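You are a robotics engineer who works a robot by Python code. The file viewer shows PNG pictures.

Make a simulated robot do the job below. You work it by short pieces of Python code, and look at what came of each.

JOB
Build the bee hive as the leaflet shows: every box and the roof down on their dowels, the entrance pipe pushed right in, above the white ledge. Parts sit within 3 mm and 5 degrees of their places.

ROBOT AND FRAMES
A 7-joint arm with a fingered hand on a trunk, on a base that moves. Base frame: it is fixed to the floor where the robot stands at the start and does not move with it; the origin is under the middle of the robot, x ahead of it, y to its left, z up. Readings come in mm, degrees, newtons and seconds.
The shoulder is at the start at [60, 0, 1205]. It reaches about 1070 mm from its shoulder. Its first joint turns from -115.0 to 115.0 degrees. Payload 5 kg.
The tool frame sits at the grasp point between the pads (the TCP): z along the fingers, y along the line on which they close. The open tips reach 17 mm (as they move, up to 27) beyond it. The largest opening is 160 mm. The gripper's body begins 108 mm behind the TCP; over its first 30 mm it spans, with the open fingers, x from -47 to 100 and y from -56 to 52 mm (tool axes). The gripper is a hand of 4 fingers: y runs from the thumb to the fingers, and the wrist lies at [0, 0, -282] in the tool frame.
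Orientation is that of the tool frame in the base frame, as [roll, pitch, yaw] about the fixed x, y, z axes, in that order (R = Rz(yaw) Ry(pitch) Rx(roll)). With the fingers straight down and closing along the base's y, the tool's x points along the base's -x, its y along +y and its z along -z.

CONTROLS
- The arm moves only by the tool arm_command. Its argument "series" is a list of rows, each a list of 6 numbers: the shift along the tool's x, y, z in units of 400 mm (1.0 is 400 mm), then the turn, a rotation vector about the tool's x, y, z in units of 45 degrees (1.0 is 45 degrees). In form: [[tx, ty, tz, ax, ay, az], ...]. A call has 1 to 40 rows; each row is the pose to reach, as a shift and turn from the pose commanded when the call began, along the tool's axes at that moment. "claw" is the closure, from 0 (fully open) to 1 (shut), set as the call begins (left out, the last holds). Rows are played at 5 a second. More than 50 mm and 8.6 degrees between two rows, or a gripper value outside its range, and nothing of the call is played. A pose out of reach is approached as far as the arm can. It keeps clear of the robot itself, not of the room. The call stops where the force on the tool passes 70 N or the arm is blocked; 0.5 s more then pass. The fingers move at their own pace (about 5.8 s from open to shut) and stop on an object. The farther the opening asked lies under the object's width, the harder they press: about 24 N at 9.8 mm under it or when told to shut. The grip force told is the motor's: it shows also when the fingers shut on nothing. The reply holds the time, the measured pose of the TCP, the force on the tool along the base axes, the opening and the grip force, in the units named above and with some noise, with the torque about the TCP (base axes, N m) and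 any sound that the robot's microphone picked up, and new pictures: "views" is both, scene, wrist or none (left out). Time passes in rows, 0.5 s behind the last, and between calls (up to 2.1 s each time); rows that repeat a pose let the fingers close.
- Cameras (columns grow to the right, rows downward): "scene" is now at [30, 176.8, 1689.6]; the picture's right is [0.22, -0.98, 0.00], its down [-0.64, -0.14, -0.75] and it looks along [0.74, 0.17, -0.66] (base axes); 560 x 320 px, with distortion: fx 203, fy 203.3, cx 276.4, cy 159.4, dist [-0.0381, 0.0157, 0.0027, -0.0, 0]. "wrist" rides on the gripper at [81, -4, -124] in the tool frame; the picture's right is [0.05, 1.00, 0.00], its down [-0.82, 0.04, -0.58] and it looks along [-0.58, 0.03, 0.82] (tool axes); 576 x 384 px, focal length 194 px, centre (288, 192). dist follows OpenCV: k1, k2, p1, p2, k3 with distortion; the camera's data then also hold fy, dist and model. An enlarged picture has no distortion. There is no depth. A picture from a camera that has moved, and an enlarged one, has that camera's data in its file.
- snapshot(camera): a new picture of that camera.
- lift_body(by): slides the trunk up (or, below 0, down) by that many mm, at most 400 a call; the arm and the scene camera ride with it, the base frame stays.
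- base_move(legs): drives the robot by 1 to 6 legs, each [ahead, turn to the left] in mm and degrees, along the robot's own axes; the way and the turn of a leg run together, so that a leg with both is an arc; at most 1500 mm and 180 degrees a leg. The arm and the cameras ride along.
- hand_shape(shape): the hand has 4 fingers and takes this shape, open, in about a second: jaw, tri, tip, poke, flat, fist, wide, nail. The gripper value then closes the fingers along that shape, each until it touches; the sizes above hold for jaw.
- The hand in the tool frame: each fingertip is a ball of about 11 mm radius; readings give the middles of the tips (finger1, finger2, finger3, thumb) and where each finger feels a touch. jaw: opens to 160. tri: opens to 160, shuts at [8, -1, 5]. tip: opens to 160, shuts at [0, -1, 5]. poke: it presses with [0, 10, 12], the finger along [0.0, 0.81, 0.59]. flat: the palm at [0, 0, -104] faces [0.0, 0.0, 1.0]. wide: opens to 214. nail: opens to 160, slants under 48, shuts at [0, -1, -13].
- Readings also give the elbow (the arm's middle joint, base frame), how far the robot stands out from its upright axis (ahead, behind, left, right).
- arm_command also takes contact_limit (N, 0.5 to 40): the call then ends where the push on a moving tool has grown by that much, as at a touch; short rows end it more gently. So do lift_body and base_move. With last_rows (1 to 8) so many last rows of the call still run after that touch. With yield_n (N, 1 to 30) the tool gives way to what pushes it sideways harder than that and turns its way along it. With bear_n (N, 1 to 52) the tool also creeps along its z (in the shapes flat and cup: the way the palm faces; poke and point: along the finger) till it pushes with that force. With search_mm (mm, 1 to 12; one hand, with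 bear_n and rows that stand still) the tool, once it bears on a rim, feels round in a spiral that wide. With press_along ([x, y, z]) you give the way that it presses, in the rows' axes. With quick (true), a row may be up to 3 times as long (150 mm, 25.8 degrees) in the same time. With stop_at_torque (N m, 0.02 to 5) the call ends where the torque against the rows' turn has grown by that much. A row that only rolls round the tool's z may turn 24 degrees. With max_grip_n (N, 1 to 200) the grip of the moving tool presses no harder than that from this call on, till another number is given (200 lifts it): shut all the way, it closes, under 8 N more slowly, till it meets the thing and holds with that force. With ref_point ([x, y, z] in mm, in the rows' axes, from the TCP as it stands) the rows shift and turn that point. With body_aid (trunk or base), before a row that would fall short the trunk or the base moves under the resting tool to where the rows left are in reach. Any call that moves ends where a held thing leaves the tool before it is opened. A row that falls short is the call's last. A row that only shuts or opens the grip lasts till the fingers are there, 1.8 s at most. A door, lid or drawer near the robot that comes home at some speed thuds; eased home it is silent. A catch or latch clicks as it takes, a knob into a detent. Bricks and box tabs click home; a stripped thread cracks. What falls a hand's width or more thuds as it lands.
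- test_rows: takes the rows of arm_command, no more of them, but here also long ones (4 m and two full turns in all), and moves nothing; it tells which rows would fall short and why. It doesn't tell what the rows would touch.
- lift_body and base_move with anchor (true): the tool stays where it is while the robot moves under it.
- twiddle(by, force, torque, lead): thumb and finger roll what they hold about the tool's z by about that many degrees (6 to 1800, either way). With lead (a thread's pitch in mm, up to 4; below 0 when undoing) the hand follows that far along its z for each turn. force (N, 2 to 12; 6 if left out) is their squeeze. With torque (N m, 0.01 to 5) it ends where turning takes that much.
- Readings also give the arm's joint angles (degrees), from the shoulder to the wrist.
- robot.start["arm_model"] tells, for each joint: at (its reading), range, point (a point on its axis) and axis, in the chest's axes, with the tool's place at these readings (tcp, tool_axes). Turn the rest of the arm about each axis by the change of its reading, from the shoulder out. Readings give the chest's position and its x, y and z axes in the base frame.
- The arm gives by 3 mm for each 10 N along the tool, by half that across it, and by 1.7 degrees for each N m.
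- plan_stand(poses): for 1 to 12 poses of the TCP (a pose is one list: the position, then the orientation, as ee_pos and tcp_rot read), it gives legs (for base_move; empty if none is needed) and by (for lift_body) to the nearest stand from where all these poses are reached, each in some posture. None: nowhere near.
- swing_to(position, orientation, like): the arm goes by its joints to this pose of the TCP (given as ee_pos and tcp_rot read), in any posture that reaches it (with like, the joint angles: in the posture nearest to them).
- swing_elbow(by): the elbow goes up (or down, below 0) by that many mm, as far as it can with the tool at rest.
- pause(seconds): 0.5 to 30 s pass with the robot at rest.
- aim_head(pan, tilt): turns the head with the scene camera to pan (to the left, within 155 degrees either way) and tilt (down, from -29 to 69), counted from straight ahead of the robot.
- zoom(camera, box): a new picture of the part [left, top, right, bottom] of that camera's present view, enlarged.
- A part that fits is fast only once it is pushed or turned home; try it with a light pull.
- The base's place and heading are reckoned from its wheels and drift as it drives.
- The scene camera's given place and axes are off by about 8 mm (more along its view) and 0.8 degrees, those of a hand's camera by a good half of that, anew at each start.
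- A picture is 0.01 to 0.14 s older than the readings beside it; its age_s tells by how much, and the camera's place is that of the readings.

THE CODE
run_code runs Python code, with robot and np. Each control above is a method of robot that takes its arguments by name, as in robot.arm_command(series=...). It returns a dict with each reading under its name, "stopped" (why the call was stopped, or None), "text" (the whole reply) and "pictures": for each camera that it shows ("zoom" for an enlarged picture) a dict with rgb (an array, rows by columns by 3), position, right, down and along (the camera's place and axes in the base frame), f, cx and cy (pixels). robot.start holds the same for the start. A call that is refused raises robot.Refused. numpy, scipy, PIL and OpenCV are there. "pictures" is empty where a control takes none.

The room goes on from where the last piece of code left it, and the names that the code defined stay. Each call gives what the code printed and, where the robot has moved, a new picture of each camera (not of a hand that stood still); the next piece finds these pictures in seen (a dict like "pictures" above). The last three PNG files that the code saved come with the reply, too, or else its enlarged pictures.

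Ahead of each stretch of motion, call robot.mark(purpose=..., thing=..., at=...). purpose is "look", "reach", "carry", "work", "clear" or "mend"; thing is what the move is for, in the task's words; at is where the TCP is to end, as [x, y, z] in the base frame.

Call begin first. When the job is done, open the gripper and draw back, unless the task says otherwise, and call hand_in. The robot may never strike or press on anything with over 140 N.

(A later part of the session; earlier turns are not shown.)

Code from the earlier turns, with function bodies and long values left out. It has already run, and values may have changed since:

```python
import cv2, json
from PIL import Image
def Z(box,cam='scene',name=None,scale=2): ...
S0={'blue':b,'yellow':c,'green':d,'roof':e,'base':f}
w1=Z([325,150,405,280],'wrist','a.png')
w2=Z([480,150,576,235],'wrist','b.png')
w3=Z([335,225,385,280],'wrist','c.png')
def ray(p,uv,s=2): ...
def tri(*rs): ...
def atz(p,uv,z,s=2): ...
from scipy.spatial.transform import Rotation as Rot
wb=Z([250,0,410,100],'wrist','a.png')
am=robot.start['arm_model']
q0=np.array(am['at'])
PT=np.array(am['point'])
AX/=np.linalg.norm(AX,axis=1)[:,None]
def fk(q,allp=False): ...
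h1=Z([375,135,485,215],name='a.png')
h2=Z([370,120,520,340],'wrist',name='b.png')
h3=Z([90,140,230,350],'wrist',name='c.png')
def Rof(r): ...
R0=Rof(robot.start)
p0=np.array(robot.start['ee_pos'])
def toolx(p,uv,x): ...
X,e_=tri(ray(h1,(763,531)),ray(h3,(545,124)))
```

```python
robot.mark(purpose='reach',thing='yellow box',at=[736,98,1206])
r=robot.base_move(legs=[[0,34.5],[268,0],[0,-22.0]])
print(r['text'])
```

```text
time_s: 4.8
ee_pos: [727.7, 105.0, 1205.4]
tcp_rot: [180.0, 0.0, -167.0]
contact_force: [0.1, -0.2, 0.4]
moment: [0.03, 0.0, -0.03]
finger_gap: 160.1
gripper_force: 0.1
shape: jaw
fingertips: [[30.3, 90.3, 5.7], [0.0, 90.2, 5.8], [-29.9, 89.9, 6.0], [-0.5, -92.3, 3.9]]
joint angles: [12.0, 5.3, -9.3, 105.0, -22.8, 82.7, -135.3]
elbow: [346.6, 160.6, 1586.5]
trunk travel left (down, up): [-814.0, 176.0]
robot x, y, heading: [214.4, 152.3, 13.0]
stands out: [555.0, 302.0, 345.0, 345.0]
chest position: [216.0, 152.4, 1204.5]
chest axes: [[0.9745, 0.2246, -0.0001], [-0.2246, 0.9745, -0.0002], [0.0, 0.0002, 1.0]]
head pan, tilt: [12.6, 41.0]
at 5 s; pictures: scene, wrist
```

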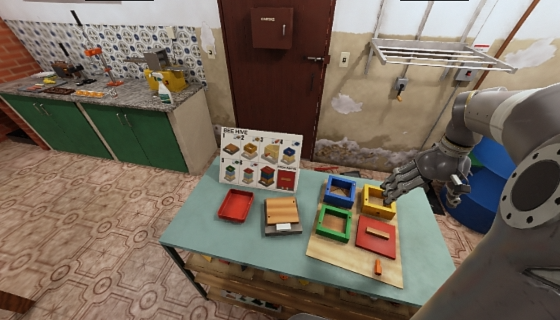

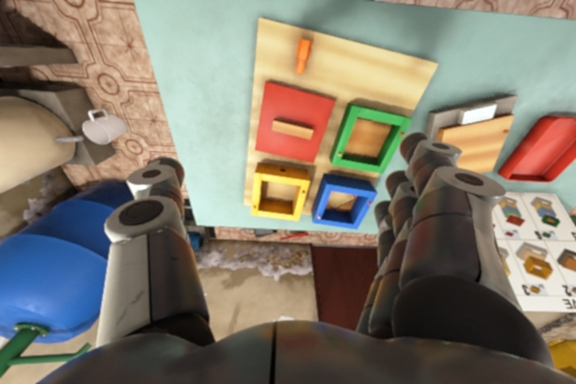

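```python
r1=r
S1={};W1={}
S1['base']=Z([258,193,308,241],name='s_base.png')
S1['blue']=Z([320,171,360,210],name='s_blue.png')
S1['green']=Z([312,202,358,246],name='s_green.png')
S1['yellow']=Z([358,181,402,222],name='s_yellow.png')
S1['roof']=Z([352,213,402,263],name='s_roof.png')
S1['pipe']=Z([362,254,396,282],name='s_pipe.png')
W1['yellow']=Z([246,158,316,226],'wrist','w_yellow.png')
W1['blue']=Z([308,168,382,233],'wrist','w_blue.png')
W1['green']=Z([326,98,414,178],'wrist','w_green.png')
W1['roof']=Z([250,76,340,168],'wrist','w_roof.png')
W1['pipe']=Z([280,30,328,80],'wrist','w_pipe.png')
W1['base']=Z([420,90,522,180],'wrist','w_base.png')
def mont(ps,name,cols=3):
    ims=[p['rgb'] if isinstance(p,dict) else p for p in ps]
    h=max(i.shape[0] for i in ims);w=max(i.shape[1] for i in ims)
    rows=(len(ims)+cols-1)//cols
    M=np.zeros((rows*h,cols*w,3),np.uint8)
    for k,i in enumerate(ims): M[k//cols*h:k//cols*h+i.shape[0],k%cols*w:k%cols*w+i.shape[1]]=i
    Image.fromarray(M).save(name)
N=['base','yellow','blue','green','roof','pipe']
mont([S1[n] for n in N],'a.png');mont([W1[n] for n in N],'b.png')
print([round(S1[n]['f']) for n in N],[round(W1[n]['f']) for n in N])
```

```text
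[1340, 1558, 1650, 1452, 1265, 2242] [828, 1096, 1147, 932, 810, 1491]
at 5 s; pictures: w_base.png, a.png, b.png
```

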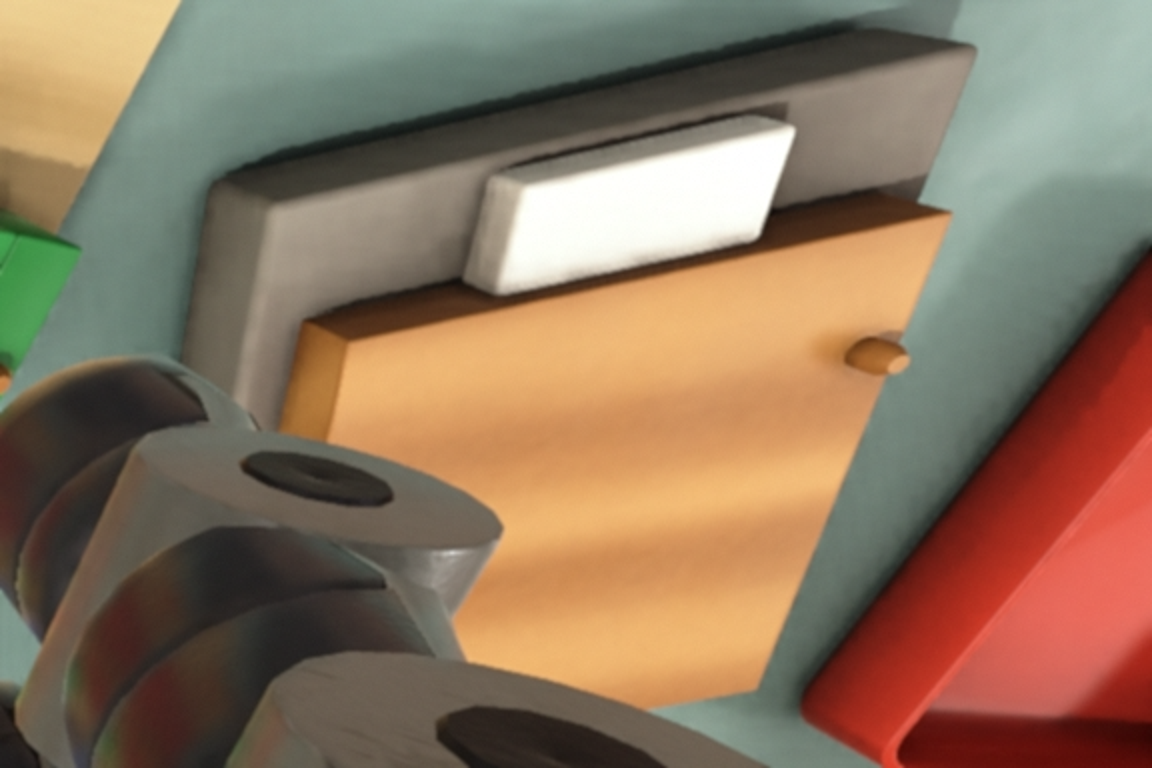

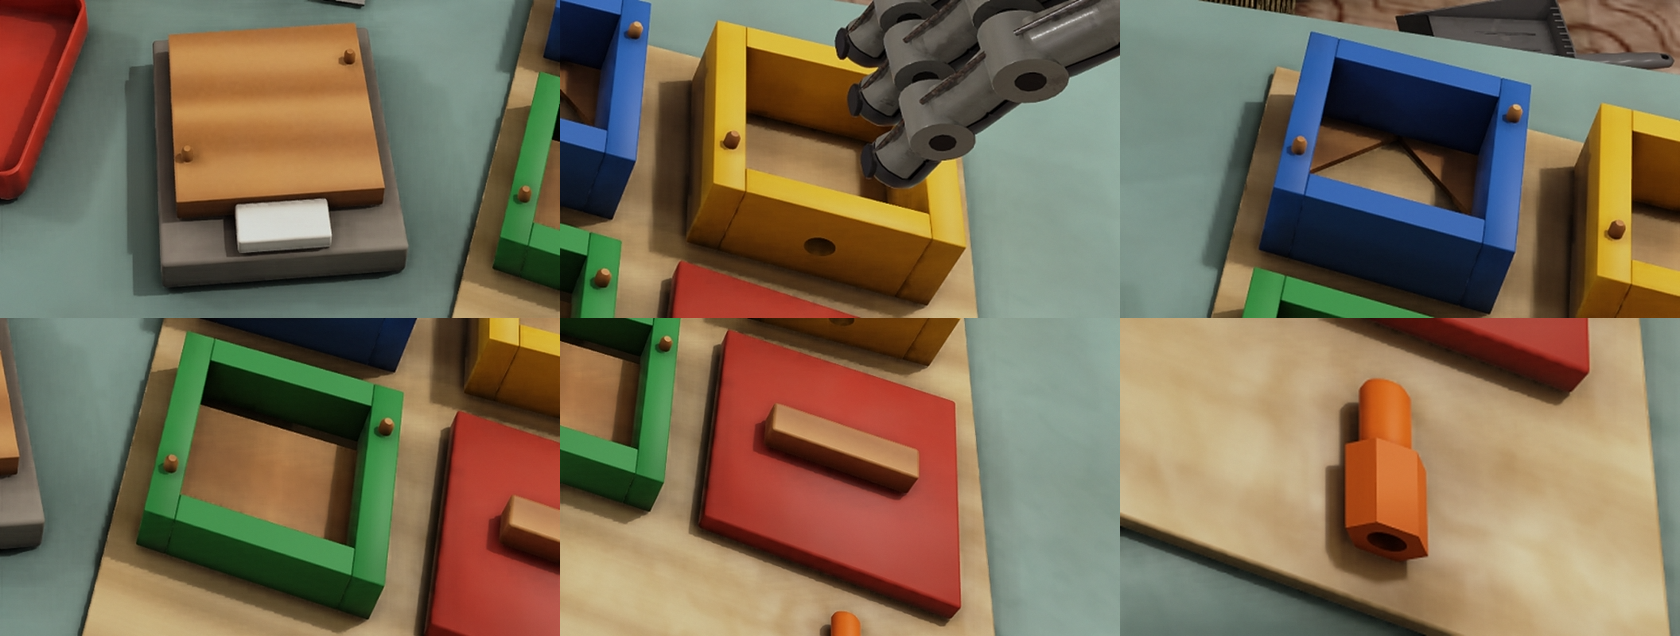

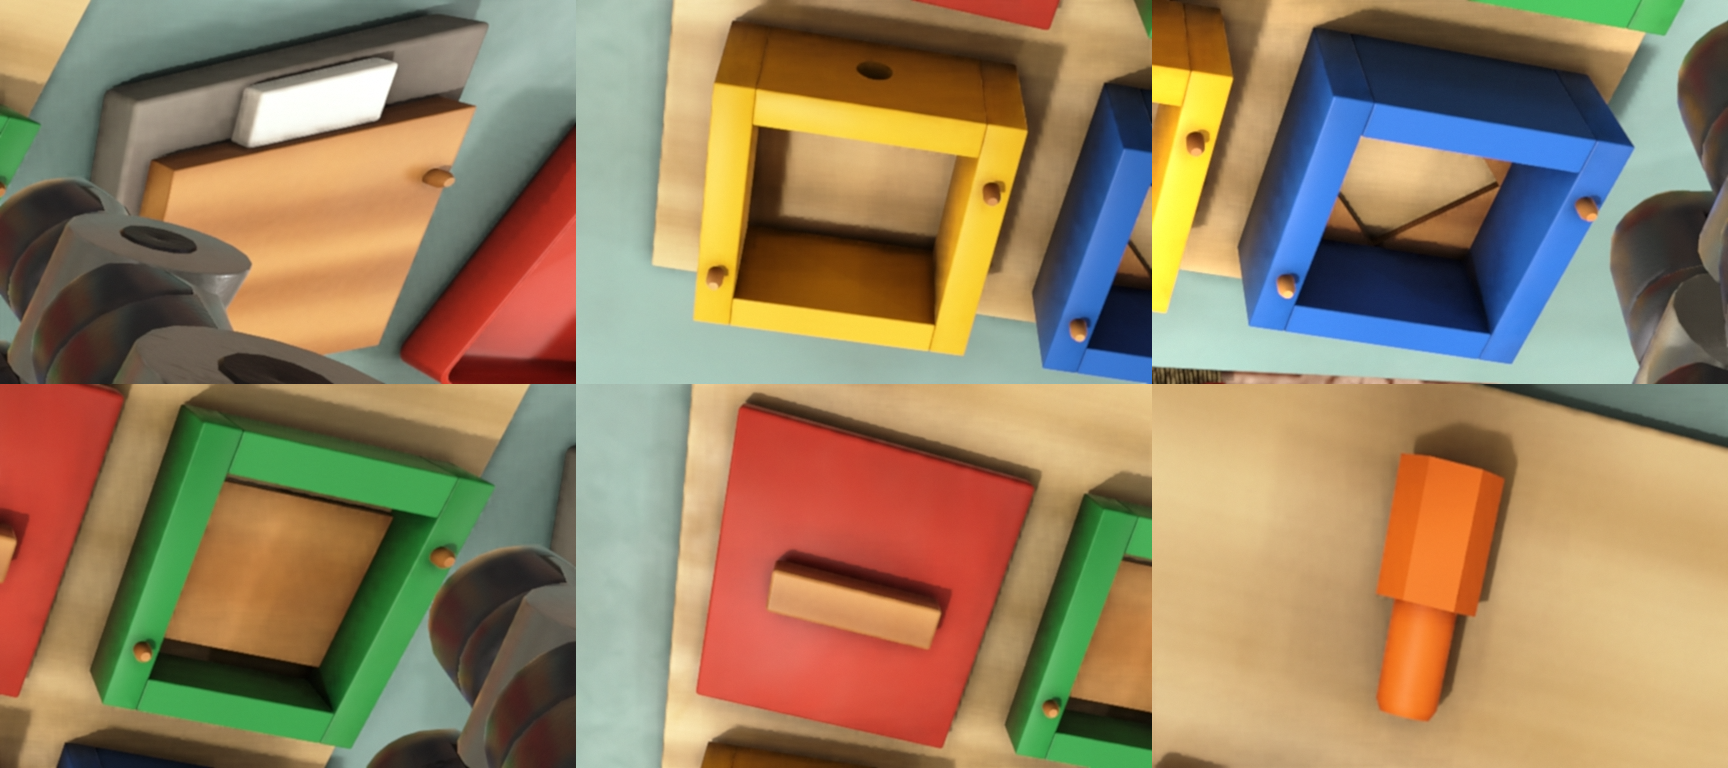

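```python
from scipy.optimize import least_squares
from scipy.ndimage import map_coordinates, gaussian_filter
P={};PR={}
def addp(n,v,s):
    P[n]=np.atleast_1d(np.array(v,float)).copy();PR[n]=(P[n].copy(),np.broadcast_to(np.array(s,float),P[n].shape).copy())
addp('cs',[0]*6,[8,8,8,.6,.6,.6]);addp('cw',[0]*6,[4,4,4,.4,.4,.4]);addp('odo',[0,0,0],[10,10,1.5])
addp('fs',0,0.002);addp('fw',0,0.002)
addp('W',138,3);addp('t',18,2);addp('Hy',60,5);addp('Hb',60,5);addp('Hg',38,5);addp('H0',18,4)
addp('dw',[35,60,11],[5,3,3]);addp('hz',28,5);addp('Wr',154,4);addp('Hr',15,4);addp('hd',[90,22,20],[5,3,4])
addp('pp',[22,30,24,8],[2,3,4,1])  # across flats, hex length, spigot length, spigot radius
def addobj(n,v,s=(30,30,20,.02,.02,5)): addp('o_'+n,v,s)
addobj('base',[727,548,902,0,0,29.4]);addobj('yellow',[984,147,915,0,0,5.8]);addobj('blue',[967,330,915,0,0,5]);addobj('green',[782,314,895,0,0,5]);addobj('roof',[799,133,874,0,0,2]);addobj('pipe',[668,114,868,0,0,4])
VIEW={}
def addview(n,r,odo=False,s=(.4,.4,.4,.05,.05,.05)):
    VIEW[n]=dict(p=np.array(r['ee_pos']),R=Rof(r),cp=np.array(r['chest position']),cR=Rot.from_euler('z',r['robot x, y, heading'][2]+r['head pan, tilt'][0]-12.6,degrees=True).as_matrix(),odo=odo)
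    addp('vw_'+n,[0]*6,s);addp('vs_'+n,[0]*6,[.3,.3,.3,.03,.03,.03])
addview('v0',robot.start,True);addview('v1',r1)
def rv(a): return cv2.Rodrigues(np.radians(np.array(a,float)))[0]
def eul(a):
    return rv([0,0,a[2]])@rv([0,a[1],0])@rv([a[0],0,0])
def cam(pic):
    V=VIEW[pic['view']];o=np.array(pic['position'],float);C=np.array([pic['right'],pic['down'],pic['along']]).T
    if pic['cam']=='w': e=P['cw']+P['vw_'+pic['view']];F=V['R'];k=1+P['fw'][0]
    else: e=P['cs']+P['vs_'+pic['view']];F=V['cR'];k=1+P['fs'][0]
    o=o+F@e[:3];C=rv(F@e[3:])@C
    if V['odo']:
        Q=rv([0,0,P['odo'][2]]);o=Q@o+[P['odo'][0],P['odo'][1],0];C=Q@C
    return o,C,pic['f']*k
def proj(pic,X):
    o,C,f=cam(pic);Xc=(np.atleast_2d(X)-o)@C
    return np.c_[pic['cx']+f*Xc[:,0]/Xc[:,2],pic['cy']+f*Xc[:,1]/Xc[:,2]]
def cray(pic,uv,s=1):
    o,C,f=cam(pic);u=(uv[0]+0.5)/s-0.5; v=(uv[1]+0.5)/s-0.5
    d=C@np.array([(u-pic['cx'])/f,(v-pic['cy'])/f,1]);return o,d/np.linalg.norm(d)
def tag(p,view,c): p['view']=view;p['cam']=c;return p
for n in S0: tag(S0[n],'v0','s')
for p in (w1,w2,w3): tag(p,'v0','w')
for n in N: tag(S1[n],'v1','s');tag(W1[n],'v1','w')
CS={'FL':(-1,1),'FR':(-1,-1),'BR':(1,-1),'BL':(1,1)}
def model(kind):
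    M={};W=P['W'][0]/2;t=P['t'][0]
    if kind in('base','yellow','blue','green'):
        H=P[{'base':'H0','yellow':'Hy','blue':'Hb','green':'Hg'}[kind]][0]
        for k,(a,b) in CS.items():
            M[k]=[a*W,b*W,0];M[k+'b']=[a*W,b*W,-H];M[k+'i']=[a*(W-t),b*(W-t),0];M[k+'ib']=[a*(W-t),b*(W-t),-H]
        d=P['dw'];M['dL']=[-d[0],d[1],d[2]];M['dR']=[d[0],-d[1],d[2]];M['hole']=[-W,0,-H+P['hz'][0]]
    if kind=='roof':
        W=P['Wr'][0]/2;h=P['hd']
        for k,(a,b) in CS.items():
            M[k]=[a*W,b*W,0];M[k+'b']=[a*W,b*W,-P['Hr'][0]];M[k+'h']=[a*h[1]/2,b*h[0]/2,h[2]];M[k+'hb']=[a*h[1]/2,b*h[0]/2,0]
    if kind=='pipe':
        af,L,Ls,rs=P['pp'];Rr=af/np.sqrt(3)
        for i in range(6):  # 0 left vertex,1 top left,2 top right,3 right
            y,z=Rr*np.cos(i*np.pi/3),Rr*np.sin(i*np.pi/3);M['f%d'%i]=[-L,y,z];M['s%d'%i]=[0,y,z]
        M['tip']=[Ls,0,0];M['mouth']=[-L,0,0]
    return M
def opose(n):
    v=P['o_'+n];return v[:3],eul(v[3:])
def world(n):
    T,R=opose(n);M=model(n.split('.')[0]);X=np.array(list(M.values()))@R.T+T
    return dict(zip(M.keys(),X))
OBS=[];EOBS=[]
def pts(pic,obj,d,s=1,off=(0,0),sig=1.0):
    OBS.append((pic,obj,list(d.keys()),(np.array(list(d.values()),float)-off+0.5)/s-0.5,sig))
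pts(S0['yellow'],'yellow',dict(FL=(267,442),FR=(793,479),BR=(757,159),BL=(274,128),FLb=(250,600),hole=(514,548),dL=(305,333),dR=(737,202),FLi=(338,402),FRi=(719,430),BRi=(696,194),BLi=(338,170)),2)
pts(S0['blue'],'blue',dict(FL=(360,380),FR=(868,423),BR=(897,114),BL=(428,76),FLb=(362,541),FRb=(855,586),dL=(407,274),dR=(862,151)),2)
pts(S0['green'],'green',dict(FL=(248,450),FR=(815,504),BR=(851,109),BL=(333,62),FLb=(252,555),FRb=(807,611),dL=(303,322),dR=(812,164)),2)
pts(S0['roof'],'roof',dict(FL=(317,321),FR=(721,376),BR=(715,94),BL=(353,52)),2,sig=1.5)
pts(S0['base'],'base',dict(FL=(340,421),FR=(787,322),BR=(705,35),BL=(295,118),FLb=(349,462),FRb=(792,362),dL=(353,314),dR=(694,83)),2)
pts(w3,'yellow',dict(FR=(459,311),BR=(386,657),hole=(713,196),FRb=(398,122),BRb=(334,461)),2)
pts(w2,'base',dict(FL=(1093,265),FR=(522,431),BR=(469,716),BL=(966,588),BRb=(419,677)),2)
pts(S1['base'],'base',dict(FL=(176,204),FR=(384,188),BR=(355,24),BL=(169,35),dL=(187,148),dR=(350,52),FLb=(178,220),FRb=(383,204)))
pts(S1['yellow'],'yellow',dict(FL=(714,181),FR=(966,247),BL=(718,21),FLb=(687,240),FRb=(927,305),hole=(819,246),dL=(734,134)),off=(560,0))
pts(S1['blue'],'blue',dict(FL=(1274,187),FR=(1514,252),BR=(1531,85),BL=(1311,32),FLb=(1259,249),FRb=(1489,313),dL=(1300,140),dR=(1516,107)),off=(1120,0))
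pts(S1['green'],'green',dict(FL=(144,510),FR=(384,586),BR=(403,393),BL=(186,331),FLb=(137,542),FRb=(369,618),dL=(172,458),dR=(388,421)),off=(0,318))
pts(S1['roof'],'roof',dict(FL=(703,513),FR=(961,607),BR=(955,402),BL=(726,331),FLb=(699,526),FRb=(952,618),FLh=(770,427),BLh=(775,403),BRh=(918,450),FRh=(918,476)),off=(560,318),sig=1.5)
pts(S1['pipe'],'pipe',dict(f0=(1345,529),f1=(1375,521),f2=(1416,534),f3=(1428,556),f4=(1400,563),s0=(1346,444),s1=(1376,438),s2=(1416,451)),off=(1120,318),sig=2)
pts(W1['base'],'base',dict(FL=(951,212),FR=(347,341),BL=(757,689),FRb=(304,320)),2)
pts(W1['yellow'],'yellow',dict(FR=(715,83),FL=(1027,129),BL=(964,355),BR=(694,320),FRb=(734,21),FLb=(1016,66),hole=(874,70),dL=(993,199),dR=(714,283)),off=(576,0))
pts(W1['blue'],'blue',dict(FR=(1334,96),FL=(1633,147),BL=(1511,363),BR=(1249,325),FRb=(1315,29),BRb=(1238,249),dL=(1592,214),dR=(1288,292)),off=(1152,0))
pts(W1['green'],'green',dict(FR=(204,420),FL=(493,486),BL=(350,748),BR=(104,704),FRb=(184,406),BRb=(91,672),dL=(447,560),dR=(144,655)),off=(0,384))
pts(W1['roof'],'roof',dict(FR=(741,407),FL=(1034,488),BL=(942,747),BR=(697,693),FRh=(773,570),BRh=(768,610),BLh=(930,648),FLh=(941,609)),off=(576,384),sig=1.5)
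pts(W1['pipe'],'pipe',dict(f3=(1402,454),f2=(1430,456),f1=(1484,469),f0=(1503,479),s3=(1377,594),s2=(1404,600),s1=(1458,613),s0=(1476,616)),off=(1152,384),sig=1.5)
def resid_blocks(obs,eobs):
    Wc={};out=[]
    def w(n):
        if n not in Wc: Wc[n]=world(n)
        return Wc[n]
    for pic,obj,ks,uv,sig in obs:
        out.append(((proj(pic,np.array([w(obj)[k] for k in ks]))-uv)/sig).ravel())
    for pic,obj,ed,sig in eobs:
        if not ed: out.append(np.zeros(0));continue
        o,C,f=cam(pic);A=(np.array([w(obj)[e[0]] for e in ed])-o)@C;B=(np.array([w(obj)[e[1]] for e in ed])-o)@C
        n=np.cross(A,B);n/=np.linalg.norm(n[:,:2],axis=1)[:,None]
        U=np.array([e[2] for e in ed])-[pic['cx'],pic['cy']]
        out.append(((U[:,:,0]*n[:,0:1]+U[:,:,1]*n[:,1:2]+f*n[:,2:3])/sig).ravel())
    return out
EXTRA=[]
def solve(free=None,show=True):
    names=list(P) if free is None else free
    def rel(o): return free is None or any(k in free for k in('o_'+o[1],'vw_'+o[0]['view'],'vs_'+o[0]['view'],'cs','cw'))
    obs=[o for o in OBS if rel(o)];eobs=[o for o in EOBS if rel(o)]
    sz=np.cumsum([0]+[len(P[n]) for n in names]);mu=np.concatenate([PR[n][0] for n in names]);sg=np.concatenate([PR[n][1] for n in names])
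    def fun(x):
        v=mu+x*sg
        for i,n in enumerate(names): P[n]=v[sz[i]:sz[i+1]]
        e=np.concatenate(resid_blocks(obs,eobs));e=np.sign(e)*np.sqrt(2*2.25*(np.sqrt(1+e*e/2.25)-1)+1e-18)
        return np.concatenate([e,x]+[np.atleast_1d(g()) for g in EXTRA])
    s=least_squares(fun,(np.concatenate([P[n] for n in names])-mu)/sg,method='lm',diff_step=None,xtol=1e-6,ftol=1e-6,x_scale=1.0,jac=lambda x:(lambda f0:np.array([(fun(x+1e-4*d)-f0)/1e-4 for d in np.eye(len(x))]).T)(fun(x)))
    fun(s.x);sd=np.sqrt(np.diag(np.linalg.inv(s.jac.T@s.jac)))*sg
    if show:
        print('cost',round(2*s.cost,1),'n',len(s.fun)-len(s.x))
        for i,n in enumerate(names):
            if (show is True and n[:3] not in('vw_','vs_')) or (show is not True and n in show): print(n,np.round(P[n],3 if n in('fs','fw') else 2).tolist(),'+-',np.round(sd[sz[i]:sz[i+1]],2).tolist())
EXTRA.append(lambda:np.array([P['o_blue'][2]-P['Hb'][0],P['o_green'][2]-P['Hg'][0],P['o_roof'][2]-P['Hr'][0],P['o_pipe'][2]-P['pp'][0]/2])/0.3-(P['o_yellow'][2]-P['Hy'][0])/0.3)
import time;t0=time.time();solve();print(time.time()-t0)
```

```text
cost 132.3 n 292
cs [-5.18, -2.69, -2.21, 0.26, 0.01, -0.42] +- [4.7, 4.51, 4.58, 0.08, 0.09, 0.31]
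cw [-4.37, 0.98, -0.75, 0.25, 0.21, -0.01] +- [3.5, 3.51, 3.3, 0.08, 0.1, 0.31]
odo [-7.11, -5.57, 0.5] +- [2.51, 2.62, 0.06]
fs [0.001] +- [0.0]
fw [0.0] +- [0.0]
W [137.72] +- [1.13]
t [18.06] +- [0.28]
Hy [59.33] +- [0.58]
Hb [59.14] +- [0.61]
Hg [38.76] +- [0.52]
H0 [19.12] +- [0.46]
dw [35.69, 60.22, 10.13] +- [0.34, 0.51, 0.24]
hz [27.01] +- [0.52]
Wr [153.7] +- [1.32]
Hr [15.7] +- [0.9]
hd [91.03, 20.91, 22.5] +- [0.98, 0.71, 0.95]
pp [22.34, 28.58, 24.0, 8.0] +- [0.31, 0.31, 4.0, 1.0]
o_base [714.26, 546.11, 898.89, 0.0, 0.0, 29.56] +- [4.3, 4.84, 4.82, 0.02, 0.02, 0.32]
o_yellow [961.63, 144.88, 916.85, 0.0, -0.0, 6.05] +- [4.78, 4.05, 4.69, 0.02, 0.02, 0.32]
o_blue [945.59, 325.78, 916.61, -0.0, -0.0, 4.97] +- [4.78, 4.27, 4.7, 0.02, 0.02, 0.32]
o_green [762.57, 309.8, 896.42, -0.0, -0.0, 5.02] +- [3.96, 3.87, 4.81, 0.02, 0.02, 0.32]
o_roof [782.68, 130.39, 873.28, -0.0, 0.0, 2.41] +- [3.95, 3.67, 4.99, 0.02, 0.02, 0.34]
o_pipe [651.48, 111.2, 868.53, -0.0, -0.0, 5.37] +- [3.6, 3.53, 4.97, 0.02, 0.02, 0.48]
0.9933121204376221
at 5 s; pictures: none, as the robot has not moved
```

```python
ft=tag(Z([362,125,440,235],'wrist'),'v1','w');th=tag(Z([135,148,205,200],'wrist'),'v1','w')
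fa=tag(Z([392,126,440,166],'wrist'),'v1','w');fb=tag(Z([368,166,416,226],'wrist'),'v1','w')
def up(pic,s=2): return cv2.resize(pic['rgb'],None,fx=s,fy=s,interpolation=cv2.INTER_CUBIC)
def ipt(uv,s): return tuple(int(round(((c+0.5)*s-0.5)*16)) for c in uv)
def sph_outline(pic,X,rad,n=60):
    o,C,f=cam(pic);d=X-o;L=np.linalg.norm(d);d/=L;a=np.cross(d,[0,0,1.]);a/=np.linalg.norm(a);b=np.cross(d,a)
    th_=np.linspace(0,2*np.pi,n);ta=np.tan(np.arcsin(rad/L))
    return proj(pic,o+100*(d+ta*(np.outer(np.cos(th_),a)+np.outer(np.sin(th_),b))))
def drawtips(pic,r,s=2,rad=11):
    im=up(pic,s);im=(255*(im/255.)**0.7).astype(np.uint8)
    for tp in r['fingertips']:
        for uv in sph_outline(pic,np.array(r['ee_pos'])+Rof(r)@np.array(tp),rad): cv2.circle(im,ipt(uv,s),20,(0,255,255),-1,cv2.LINE_AA,4)
    return im
mont([drawtips(p,r1,1.5) for p in (ft,th,fa,fb)],'a.png',2)
```

```text
at 5 s; pictures: a.png
```

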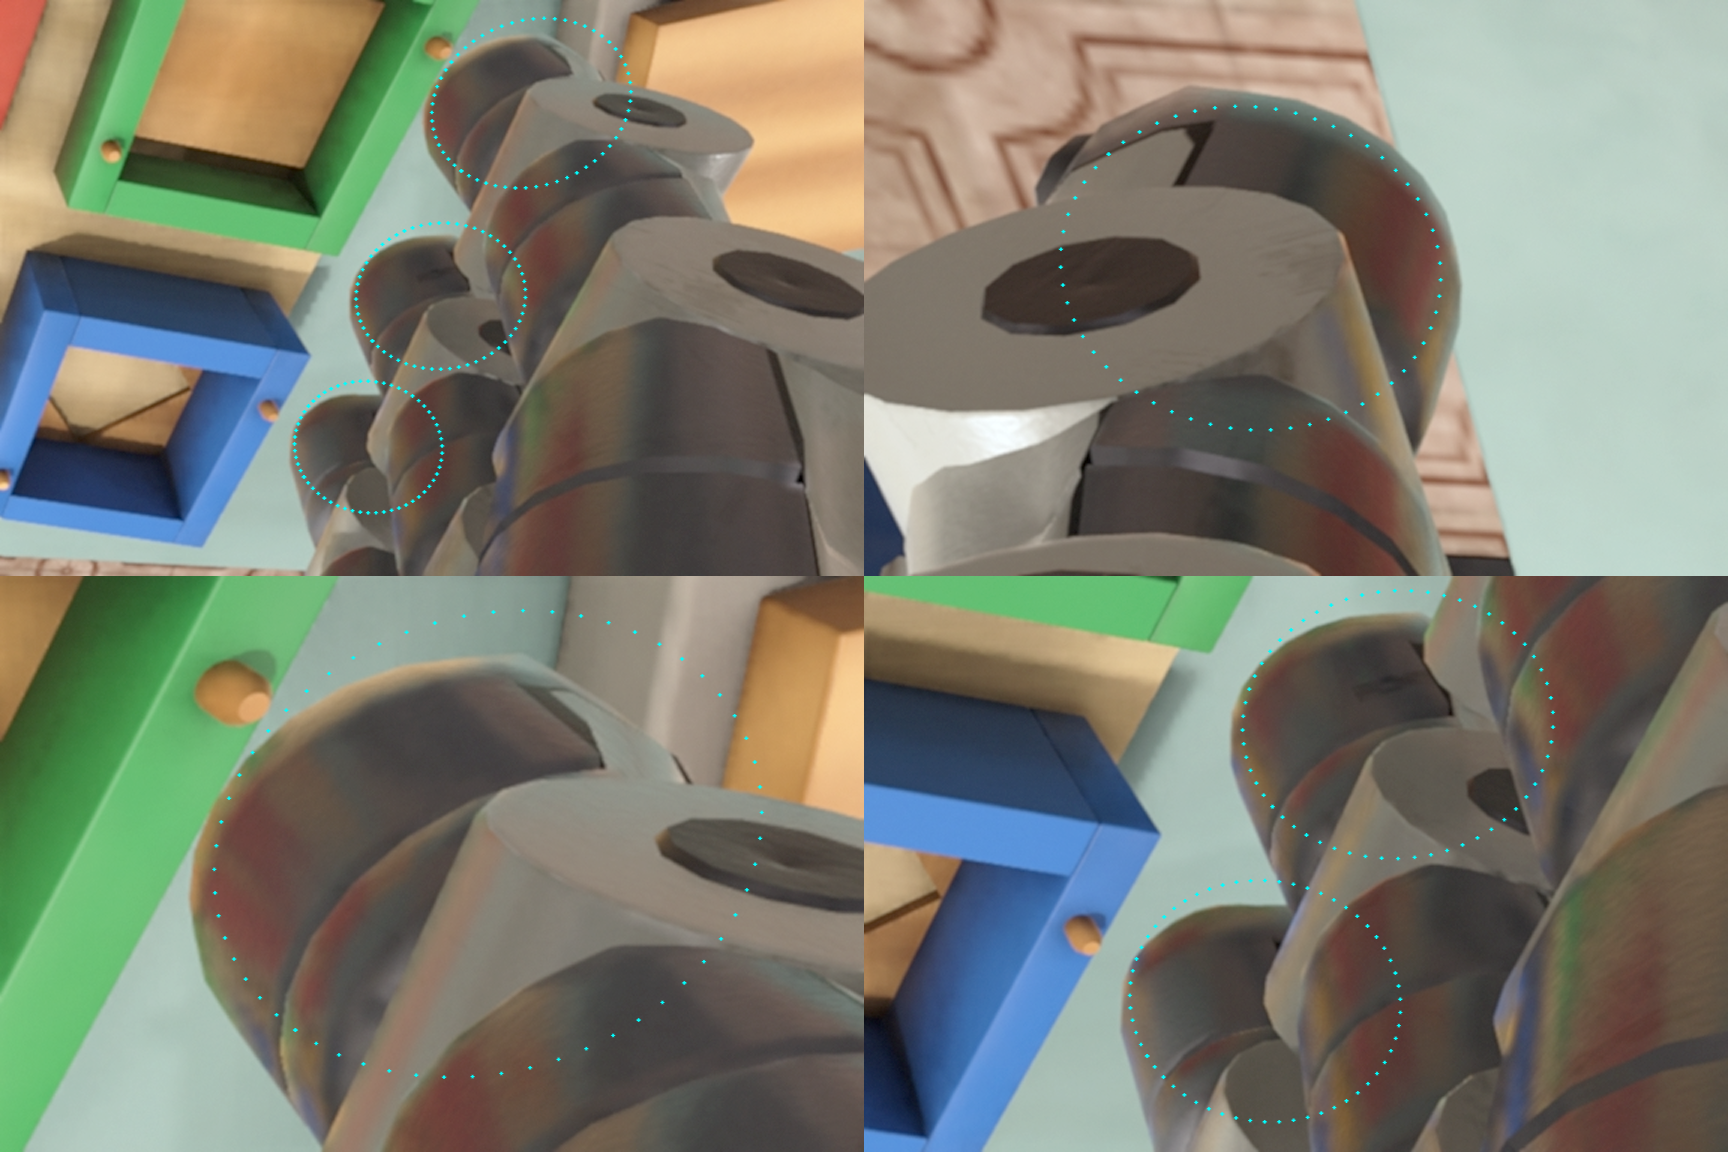

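```python
PR['cw']=(np.array([-3.2,1,-0.3,0,0,0]),np.array([2,1,2.5,.4,.4,.4]))
solve(show=['cw','cs','o_yellow','o_base'])
from scipy.spatial.transform import Slerp
cur=r1
def Rdown(yaw): return Rot.from_euler('xyz',[180,0,180+yaw],degrees=True).as_matrix()
def mkrows(poses,p=None,R=None):
    p=np.array(cur['ee_pos']) if p is None else p;R=Rof(cur) if R is None else R
    return [[float(x) for x in np.r_[R.T@(q-p)/400,np.degrees(Rot.from_matrix(R.T@Q).as_rotvec())/45]] for q,Q in poses]
def path(wps,Rend=None,v=42,acc=14,rad=45,rot=(0,1),wmax=7):
    p=np.array(cur['ee_pos']);R=Rof(cur);Rend=R if Rend is None else Rend
    W=[p]+[np.array(w,float) for w in wps];L=[W[0]]
    for i in range(1,len(W)-1):
        a,b,c=W[i-1],W[i],W[i+1];la,lc=np.linalg.norm(a-b),np.linalg.norm(c-b)
        A=b+(a-b)/la*min(rad,la/2);Cc=b+(c-b)/lc*min(rad,lc/2)
        L+=[(1-s)**2*A+2*s*(1-s)*b+s*s*Cc for s in np.linspace(0,1,15)]
    L=np.array(L+[W[-1]]);S=np.r_[0,np.cumsum(np.linalg.norm(np.diff(L,axis=0),axis=1))];D=max(S[-1],1e-6)
    w=Rot.from_matrix(R.T@Rend).as_rotvec();n=1
    while True:
        st=np.minimum(v,acc*np.minimum(np.arange(1,n+1),np.arange(n,0,-1)-0.4))
        fr=np.cumsum(st)/st.sum();g=np.clip((fr-rot[0])/(rot[1]-rot[0]),0,1)
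        if st.sum()>=D and np.degrees(np.linalg.norm(w))*np.diff(np.r_[0,g]).max()<=wmax: break
        n+=1
    return [(np.array([np.interp(f*S[-1],S,L[:,k]) for k in range(3)]),R@Rot.from_rotvec(w*h).as_matrix()) for f,h in zip(fr,g)]
def brief(r):
    skip=('elbow','stands out','chest axes','head pan','robot x','trunk travel')
    print('\n'.join(l for l in r['text'].split('\n') if not l.startswith(skip)))
def go(poses,show=True,**k):
    global cur
    cur=robot.arm_command(series=mkrows(poses),**k)
    if show: brief(cur)
    return cur
T,_=opose('yellow');yw=P['o_yellow'][5];B,_=opose('base');bw=P['o_base'][5]
print(robot.test_rows(series=mkrows([(T+[0,0,40],Rdown(yw)),(T+[0,0,-12],Rdown(yw)),(T+[0,0,90],Rdown(yw)),(B+[0,0,110],Rdown(bw)),(B+[0,0,47],Rdown(bw)),(B+[0,0,150],Rdown(bw)),(np.array([637,110,960]),Rdown(5)),(np.array([637,110,875]),Rdown(5))]))['text'])
```

```text
cost 131.4 n 292
cs [-5.22, -2.64, -2.35, 0.26, 0.01, -0.42] +- [4.12, 3.69, 3.91, 0.08, 0.09, 0.3]
cw [-4.31, 1.06, -0.62, 0.25, 0.21, -0.01] +- [1.93, 0.99, 2.3, 0.08, 0.1, 0.3]
o_base [714.18, 546.14, 898.79, 0.0, 0.0, 29.56] +- [3.24, 3.93, 4.21, 0.02, 0.02, 0.32]
o_yellow [961.54, 144.94, 916.75, 0.0, -0.0, 6.05] +- [3.45, 2.19, 4.06, 0.02, 0.02, 0.32]
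every row is in reach
fingertips at the last pose, as now bent (base frame): [[600.0, 197.0, 870.0], [629.0, 200.0, 870.0], [659.0, 202.0, 870.0], [645.0, 18.0, 872.0]]
at 5 s; pictures: scene, wrist
```

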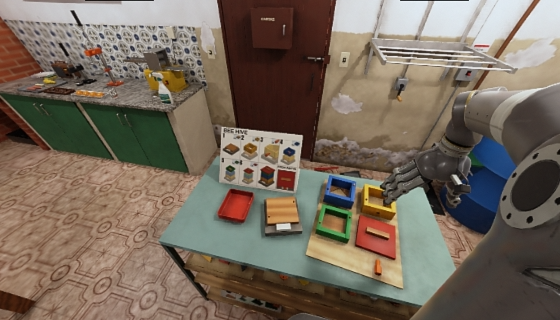

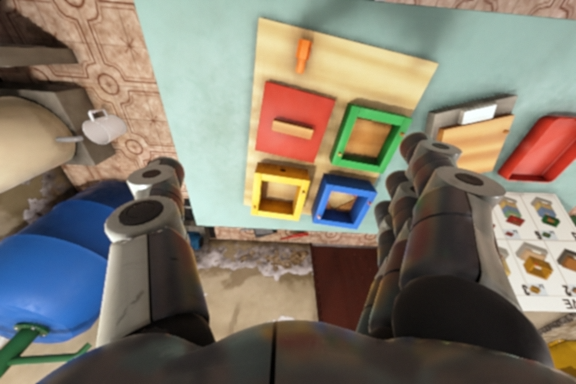

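```python
tg=T+[0,0,42]
robot.mark(purpose='reach',thing='yellow box',at=(T+[0,0,-11]).tolist())
go(path([T+[-10,-1,85],tg],Rdown(yw),rot=(0,.85)));
```

```text
time_s: 7.4
ee_pos: [961.7, 144.6, 959.9]
tcp_rot: [-180.0, 0.0, -173.9]
contact_force: [-0.8, -0.9, 0.1]
moment: [0.04, 0.01, -0.03]
finger_gap: 160.1
gripper_force: 0.0
shape: jaw
fingertips: [[30.3, 90.3, 5.7], [0.0, 90.2, 5.8], [-29.9, 89.9, 6.0], [-0.5, -92.3, 3.9]]
joint angles: [11.5, 52.3, -5.8, 69.0, -13.7, 69.2, -120.0]
joints allow a turn about the tool's z of: [360.0, -70.0]
chest position: [216.1, 152.2, 1204.6]
at 7 s; pictures: scene, wrist
```

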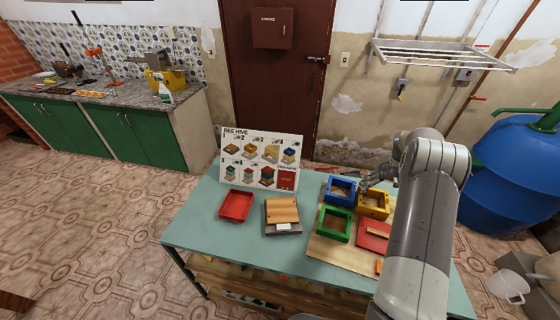

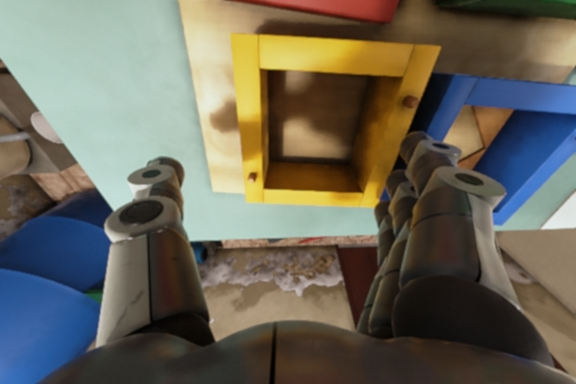

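```python
ring=['FL','FR','BR','BL']
def loop(sfx): return [(ring[i]+sfx,ring[(i+1)%4]+sfx) for i in range(4)]
TOP=loop('');INN=loop('i');VERT=[(k,k+'b') for k in ring]
def alledges(n):
    k=n.split('.')[0]
    if k=='base': return TOP+VERT+loop('b')
    if k=='roof': return TOP+loop('h')+loop('b')+VERT
    if k=='pipe': return [('f%d'%i,'s%d'%i) for i in range(6)]+[('f%d'%i,'f%d'%((i+1)%6)) for i in range(6)]+[('s%d'%i,'s%d'%((i+1)%6)) for i in range(6)]
    return TOP+INN+VERT+loop('b')
def draw(pic,objs,s=2,gam=.8):
    im=up(pic,s);im=(255*(im/255.)**gam).astype(np.uint8)
    for n,col in zip(objs,[(0,255,255),(255,0,255),(255,255,255),(0,255,0),(255,0,0)]):
        w=world(n)
        for a,b in alledges(n):
            for uv in proj(pic,np.linspace(w[a],w[b],max(4,int(np.linalg.norm(w[a]-w[b])/4)))):
                if np.abs(uv).max()<5000: cv2.circle(im,ipt(uv,s),14,col,-1,cv2.LINE_AA,4)
        for k in('dL','dR','tip')+(('hole',) if n.startswith('yellow') else ()):
            if k in w: cv2.circle(im,ipt(proj(pic,w[k])[0],s),40,col,1,cv2.LINE_AA,4)
    for p_,o,ed,sg in EOBS:
        if p_ is pic:
            for e in ed:
                for uv in e[2]: cv2.circle(im,ipt(uv,s),36,(255,0,0),-1,cv2.LINE_AA,4)
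    return im
def edges(pic,obj,el,rng=5,sig=.6,minfrac=.35,tol=.7):
    img=gaussian_filter(pic['rgb'].astype(float),(.7,.7,0));h,wd=img.shape[:2];w=world(obj);out=[]
    for a,b in el:
        U=proj(pic,np.linspace(w[a],w[b],70)[3:-3]);d=U[-1]-U[0];d/=np.linalg.norm(d);nn=np.array([-d[1],d[0]])
        U=U[(U[:,0]>rng+1)&(U[:,0]<wd-rng-2)&(U[:,1]>rng+1)&(U[:,1]<h-rng-2)]
        if len(U)<10: continue
        ss=np.arange(-rng-.5,rng+.6,.25);prof=0
        for al in(-1.5,0,1.5):
            G=U[:,None]+al*d+ss[None,:,None]*nn
            prof=prof+np.stack([map_coordinates(img[:,:,c],[G[...,1],G[...,0]],order=1) for c in range(3)],-1)/3
        g=np.linalg.norm(prof[:,4:]-prof[:,:-4],axis=2);sc=ss[2:-2];i=g.argmax(1);gm=g.max(1)
        ok=(i>1)&(i<len(sc)-2)&(gm>5)
        wt=np.clip(g-.6*gm[:,None],0,None)*(np.abs(sc[None]-sc[i][:,None])<3);of=(wt*sc).sum(1)/(wt.sum(1)+1e-9)
        tt=(U-U[0])@d;best=None;idx=np.where(ok)[0];rs=np.random.RandomState(0)
        if len(idx)<8: continue
        for _ in range(150):
            j,k=rs.choice(idx,2,replace=False)
            if abs(j-k)<5: continue
            m=(of[j]-of[k])/(tt[j]-tt[k])
            if abs(m)>.06: continue
            inl=ok&(np.abs(of-of[j]-m*(tt-tt[j]))<tol)
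            if best is None or inl.sum()>best.sum(): best=inl
        if best is None or best.sum()<max(8,minfrac*len(U)): continue
        c=np.polyfit(tt[best],of[best],1);t2=np.percentile(tt[best],[10,90])
        out.append((a,b,U[0]+t2[:,None]*d+np.polyval(c,t2)[:,None]*nn))
    EOBS[:]=[e for e in EOBS if not(e[0] is pic and e[1]==obj)];EOBS.append((pic,obj,out,sig));return [(a,b) for a,b,_ in out]
def zoomon(view,c,X,m=6):
    cn={'w':'wrist','s':'scene'}[c];full=tag(robot.snapshot(camera=cn)['pictures'][cn],view,c);U=proj(full,np.array(X))
    if c=='s':
        x=(U-[full['cx'],full['cy']])/full['f'];r2=(x**2).sum(1)[:,None];U=x*(1-.0381*r2+.0157*r2**2)*full['f']+[full['cx'],full['cy']]
    h,w=full['rgb'].shape[:2];lo=np.clip(U.min(0)-m,0,[w-8,h-8]);hi=np.clip(U.max(0)+m,8,[w,h])
    return tag(Z([int(lo[0]),int(lo[1]),int(hi[0]),int(hi[1])],cn),view,c)
def zobj(view,c,n,m=6): return zoomon(view,c,list(world(n).values()),m)
addview('v2',cur)
y2=zobj('v2','w','yellow',10);b2=tag(Z([405,60,576,235],'wrist'),'v2','w');ys2=zobj('v2','s','yellow')
mont([draw(y2,['yellow'],1.5),draw(b2,['blue'],1.5),draw(ys2,['yellow'],1.5),drawtips(zoomon('v2','s',[np.array(cur['ee_pos'])+Rof(cur)@np.array(t_) for t_ in cur['fingertips'][:3]],8),cur,1.5)],'a.png',2)
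```

```text
at 7 s; pictures: a.png
```

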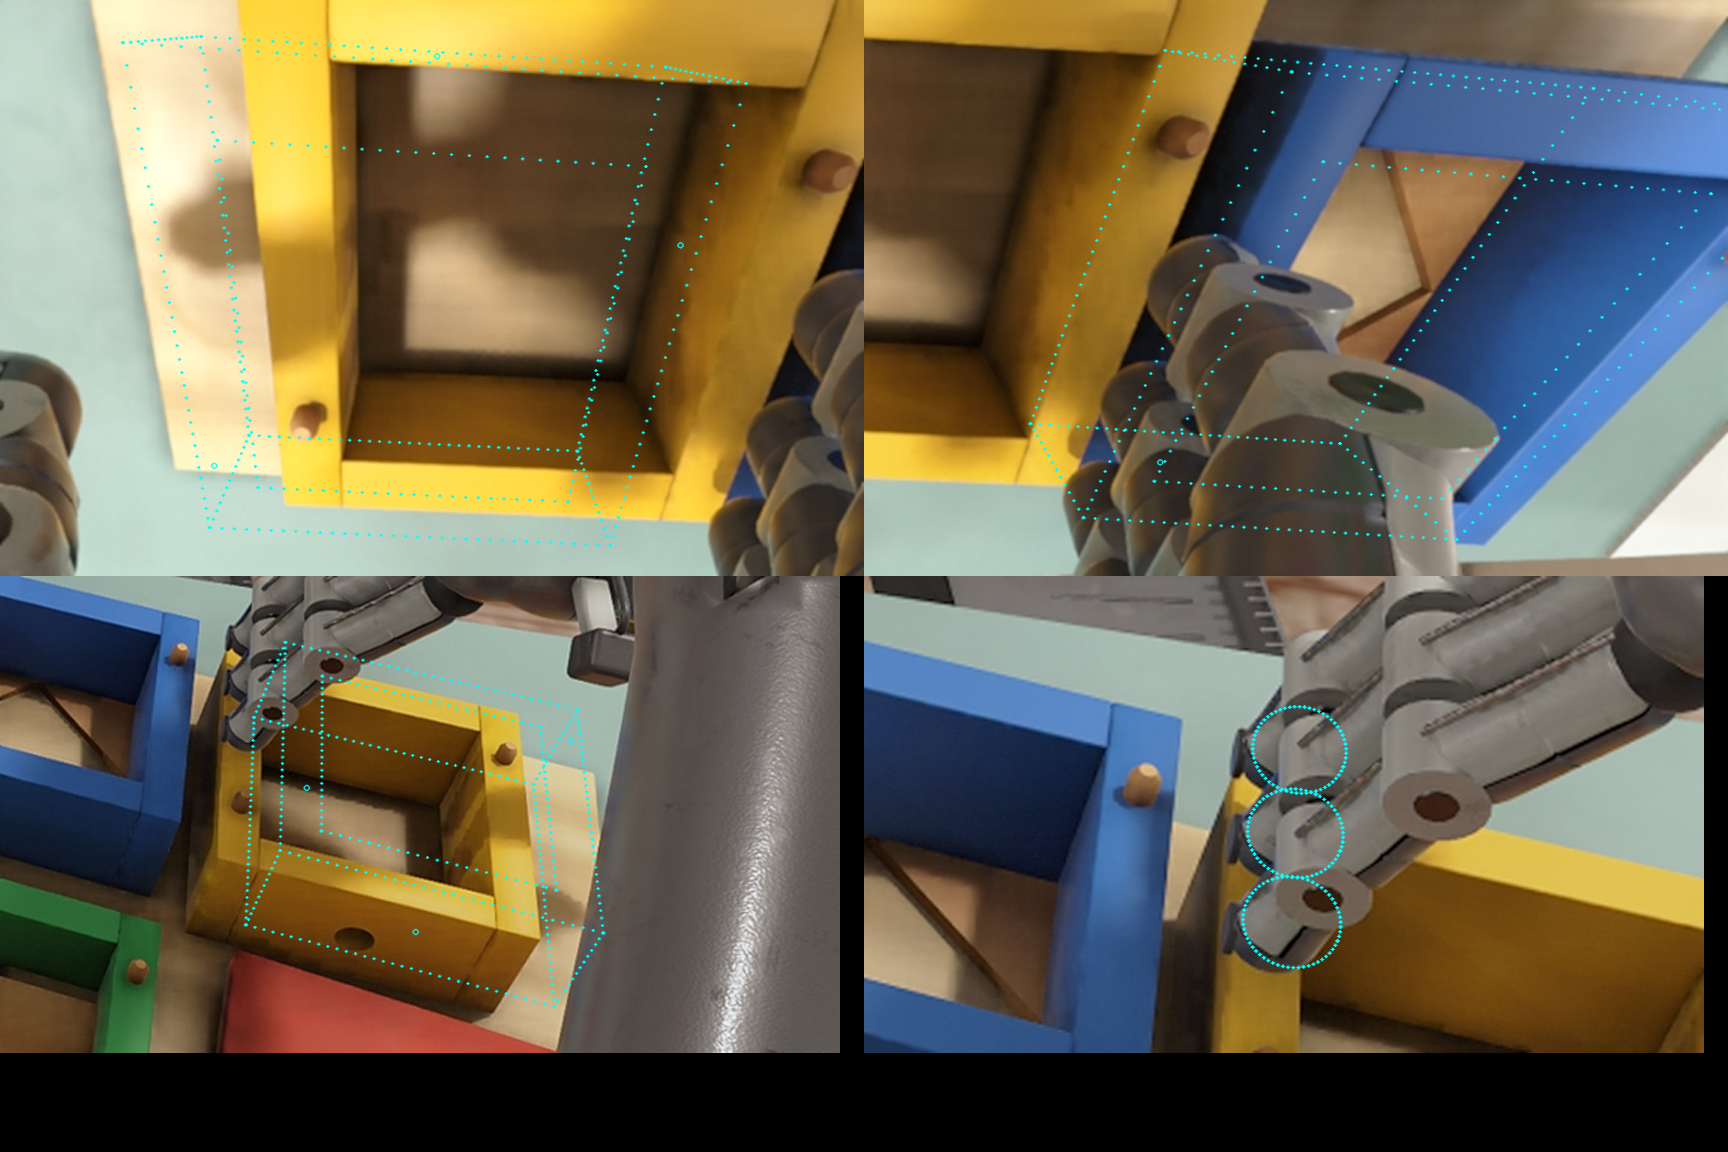

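```python
print(P['o_yellow'],P['o_blue'],P['cs'],P['cw'])
for p in (S1['yellow'],ys2,W1['yellow'],y2): print({k:(np.round(v,4).tolist() if isinstance(v,np.ndarray) else v) for k,v in p.items() if k!='rgb'})
print(cur['text'])
n1=tag(Z([358,181,402,222]),'v2','s');n2=tag(Z([320,171,360,210]),'v2','s');n3=tag(Z([312,202,358,246]),'v2','s');n4=tag(Z([258,193,308,241]),'v2','s')
O=['yellow','blue','green','base']
mont([draw(p,O,1) for p in (S1['yellow'],n1,S1['blue'],n2,S1['green'],n3,S1['base'],n4)],'a.png',2)
```

```text
[961.5 144.9 916.8   0.   -0.    6. ] [945.5 325.8 916.5  -0.   -0.    5. ] [-5.2 -2.6 -2.3  0.3  0.  -0.4] [-4.3  1.1 -0.6  0.3  0.2 -0. ]
{'position': [205.9, 331.8, 1689.5], 'right': [0.4324, -0.9017, 0.0002], 'down': [-0.592, -0.284, -0.7542], 'along': [0.6802, 0.326, -0.6566], 'f': 1558.0, 'cx': -523.7, 'cy': -165.8, 'age_s': 0.047, 'view': 'v1', 'cam': 's'}
{'position': [205.9, 331.6, 1689.6], 'right': [0.4333, -0.9013, 0.0], 'down': [-0.5917, -0.2845, -0.7543], 'along': [0.6798, 0.3268, -0.6566], 'f': 1331.3, 'cx': -393.4, 'cy': -115.3, 'age_s': 0.038, 'view': 'v2', 'cam': 's'}
{'position': [649.8, 82.3, 1329.8], 'right': [-0.2751, 0.9615, 0.0009], 'down': [0.7843, 0.2238, 0.5786], 'along': [0.556, 0.1599, -0.8156], 'f': 1096.4, 'cx': 327.5, 'cy': 192.0, 'age_s': 0.022, 'view': 'v1', 'cam': 'w'}
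{'position': [881.3, 132.3, 1083.8], 'right': [-0.1598, 0.9872, 0.0008], 'down': [0.805, 0.1298, 0.5787], 'along': [0.5712, 0.0931, -0.8155], 'f': 428.5, 'cx': 282.5, 'cy': 313.4, 'age_s': 0.013, 'view': 'v2', 'cam': 'w'}
time_s: 7.4
ee_pos: [961.7, 144.6, 959.9]
tcp_rot: [-180.0, 0.0, -173.9]
contact_force: [-0.8, -0.9, 0.1]
moment: [0.04, 0.01, -0.03]
finger_gap: 160.1
gripper_force: 0.0
shape: jaw
fingertips: [[30.3, 90.3, 5.7], [0.0, 90.2, 5.8], [-29.9, 89.9, 6.0], [-0.5, -92.3, 3.9]]
joint angles: [11.5, 52.3, -5.8, 69.0, -13.7, 69.2, -120.0]
elbow: [604.1, 171.1, 1409.1]
joints allow a turn about the tool's z of: [360.0, -70.0]
trunk travel left (down, up): [-814.0, 176.0]
robot x, y, heading: [214.4, 152.3, 13.0]
stands out: [789.0, 302.0, 345.0, 345.0]
chest position: [216.1, 152.2, 1204.6]
chest axes: [[0.9742, 0.2256, -0.0001], [-0.2256, 0.9742, 0.0], [0.0001, 0.0001, 1.0]]
head pan, tilt: [12.6, 41.0]
at 7 s; pictures: a.png
```

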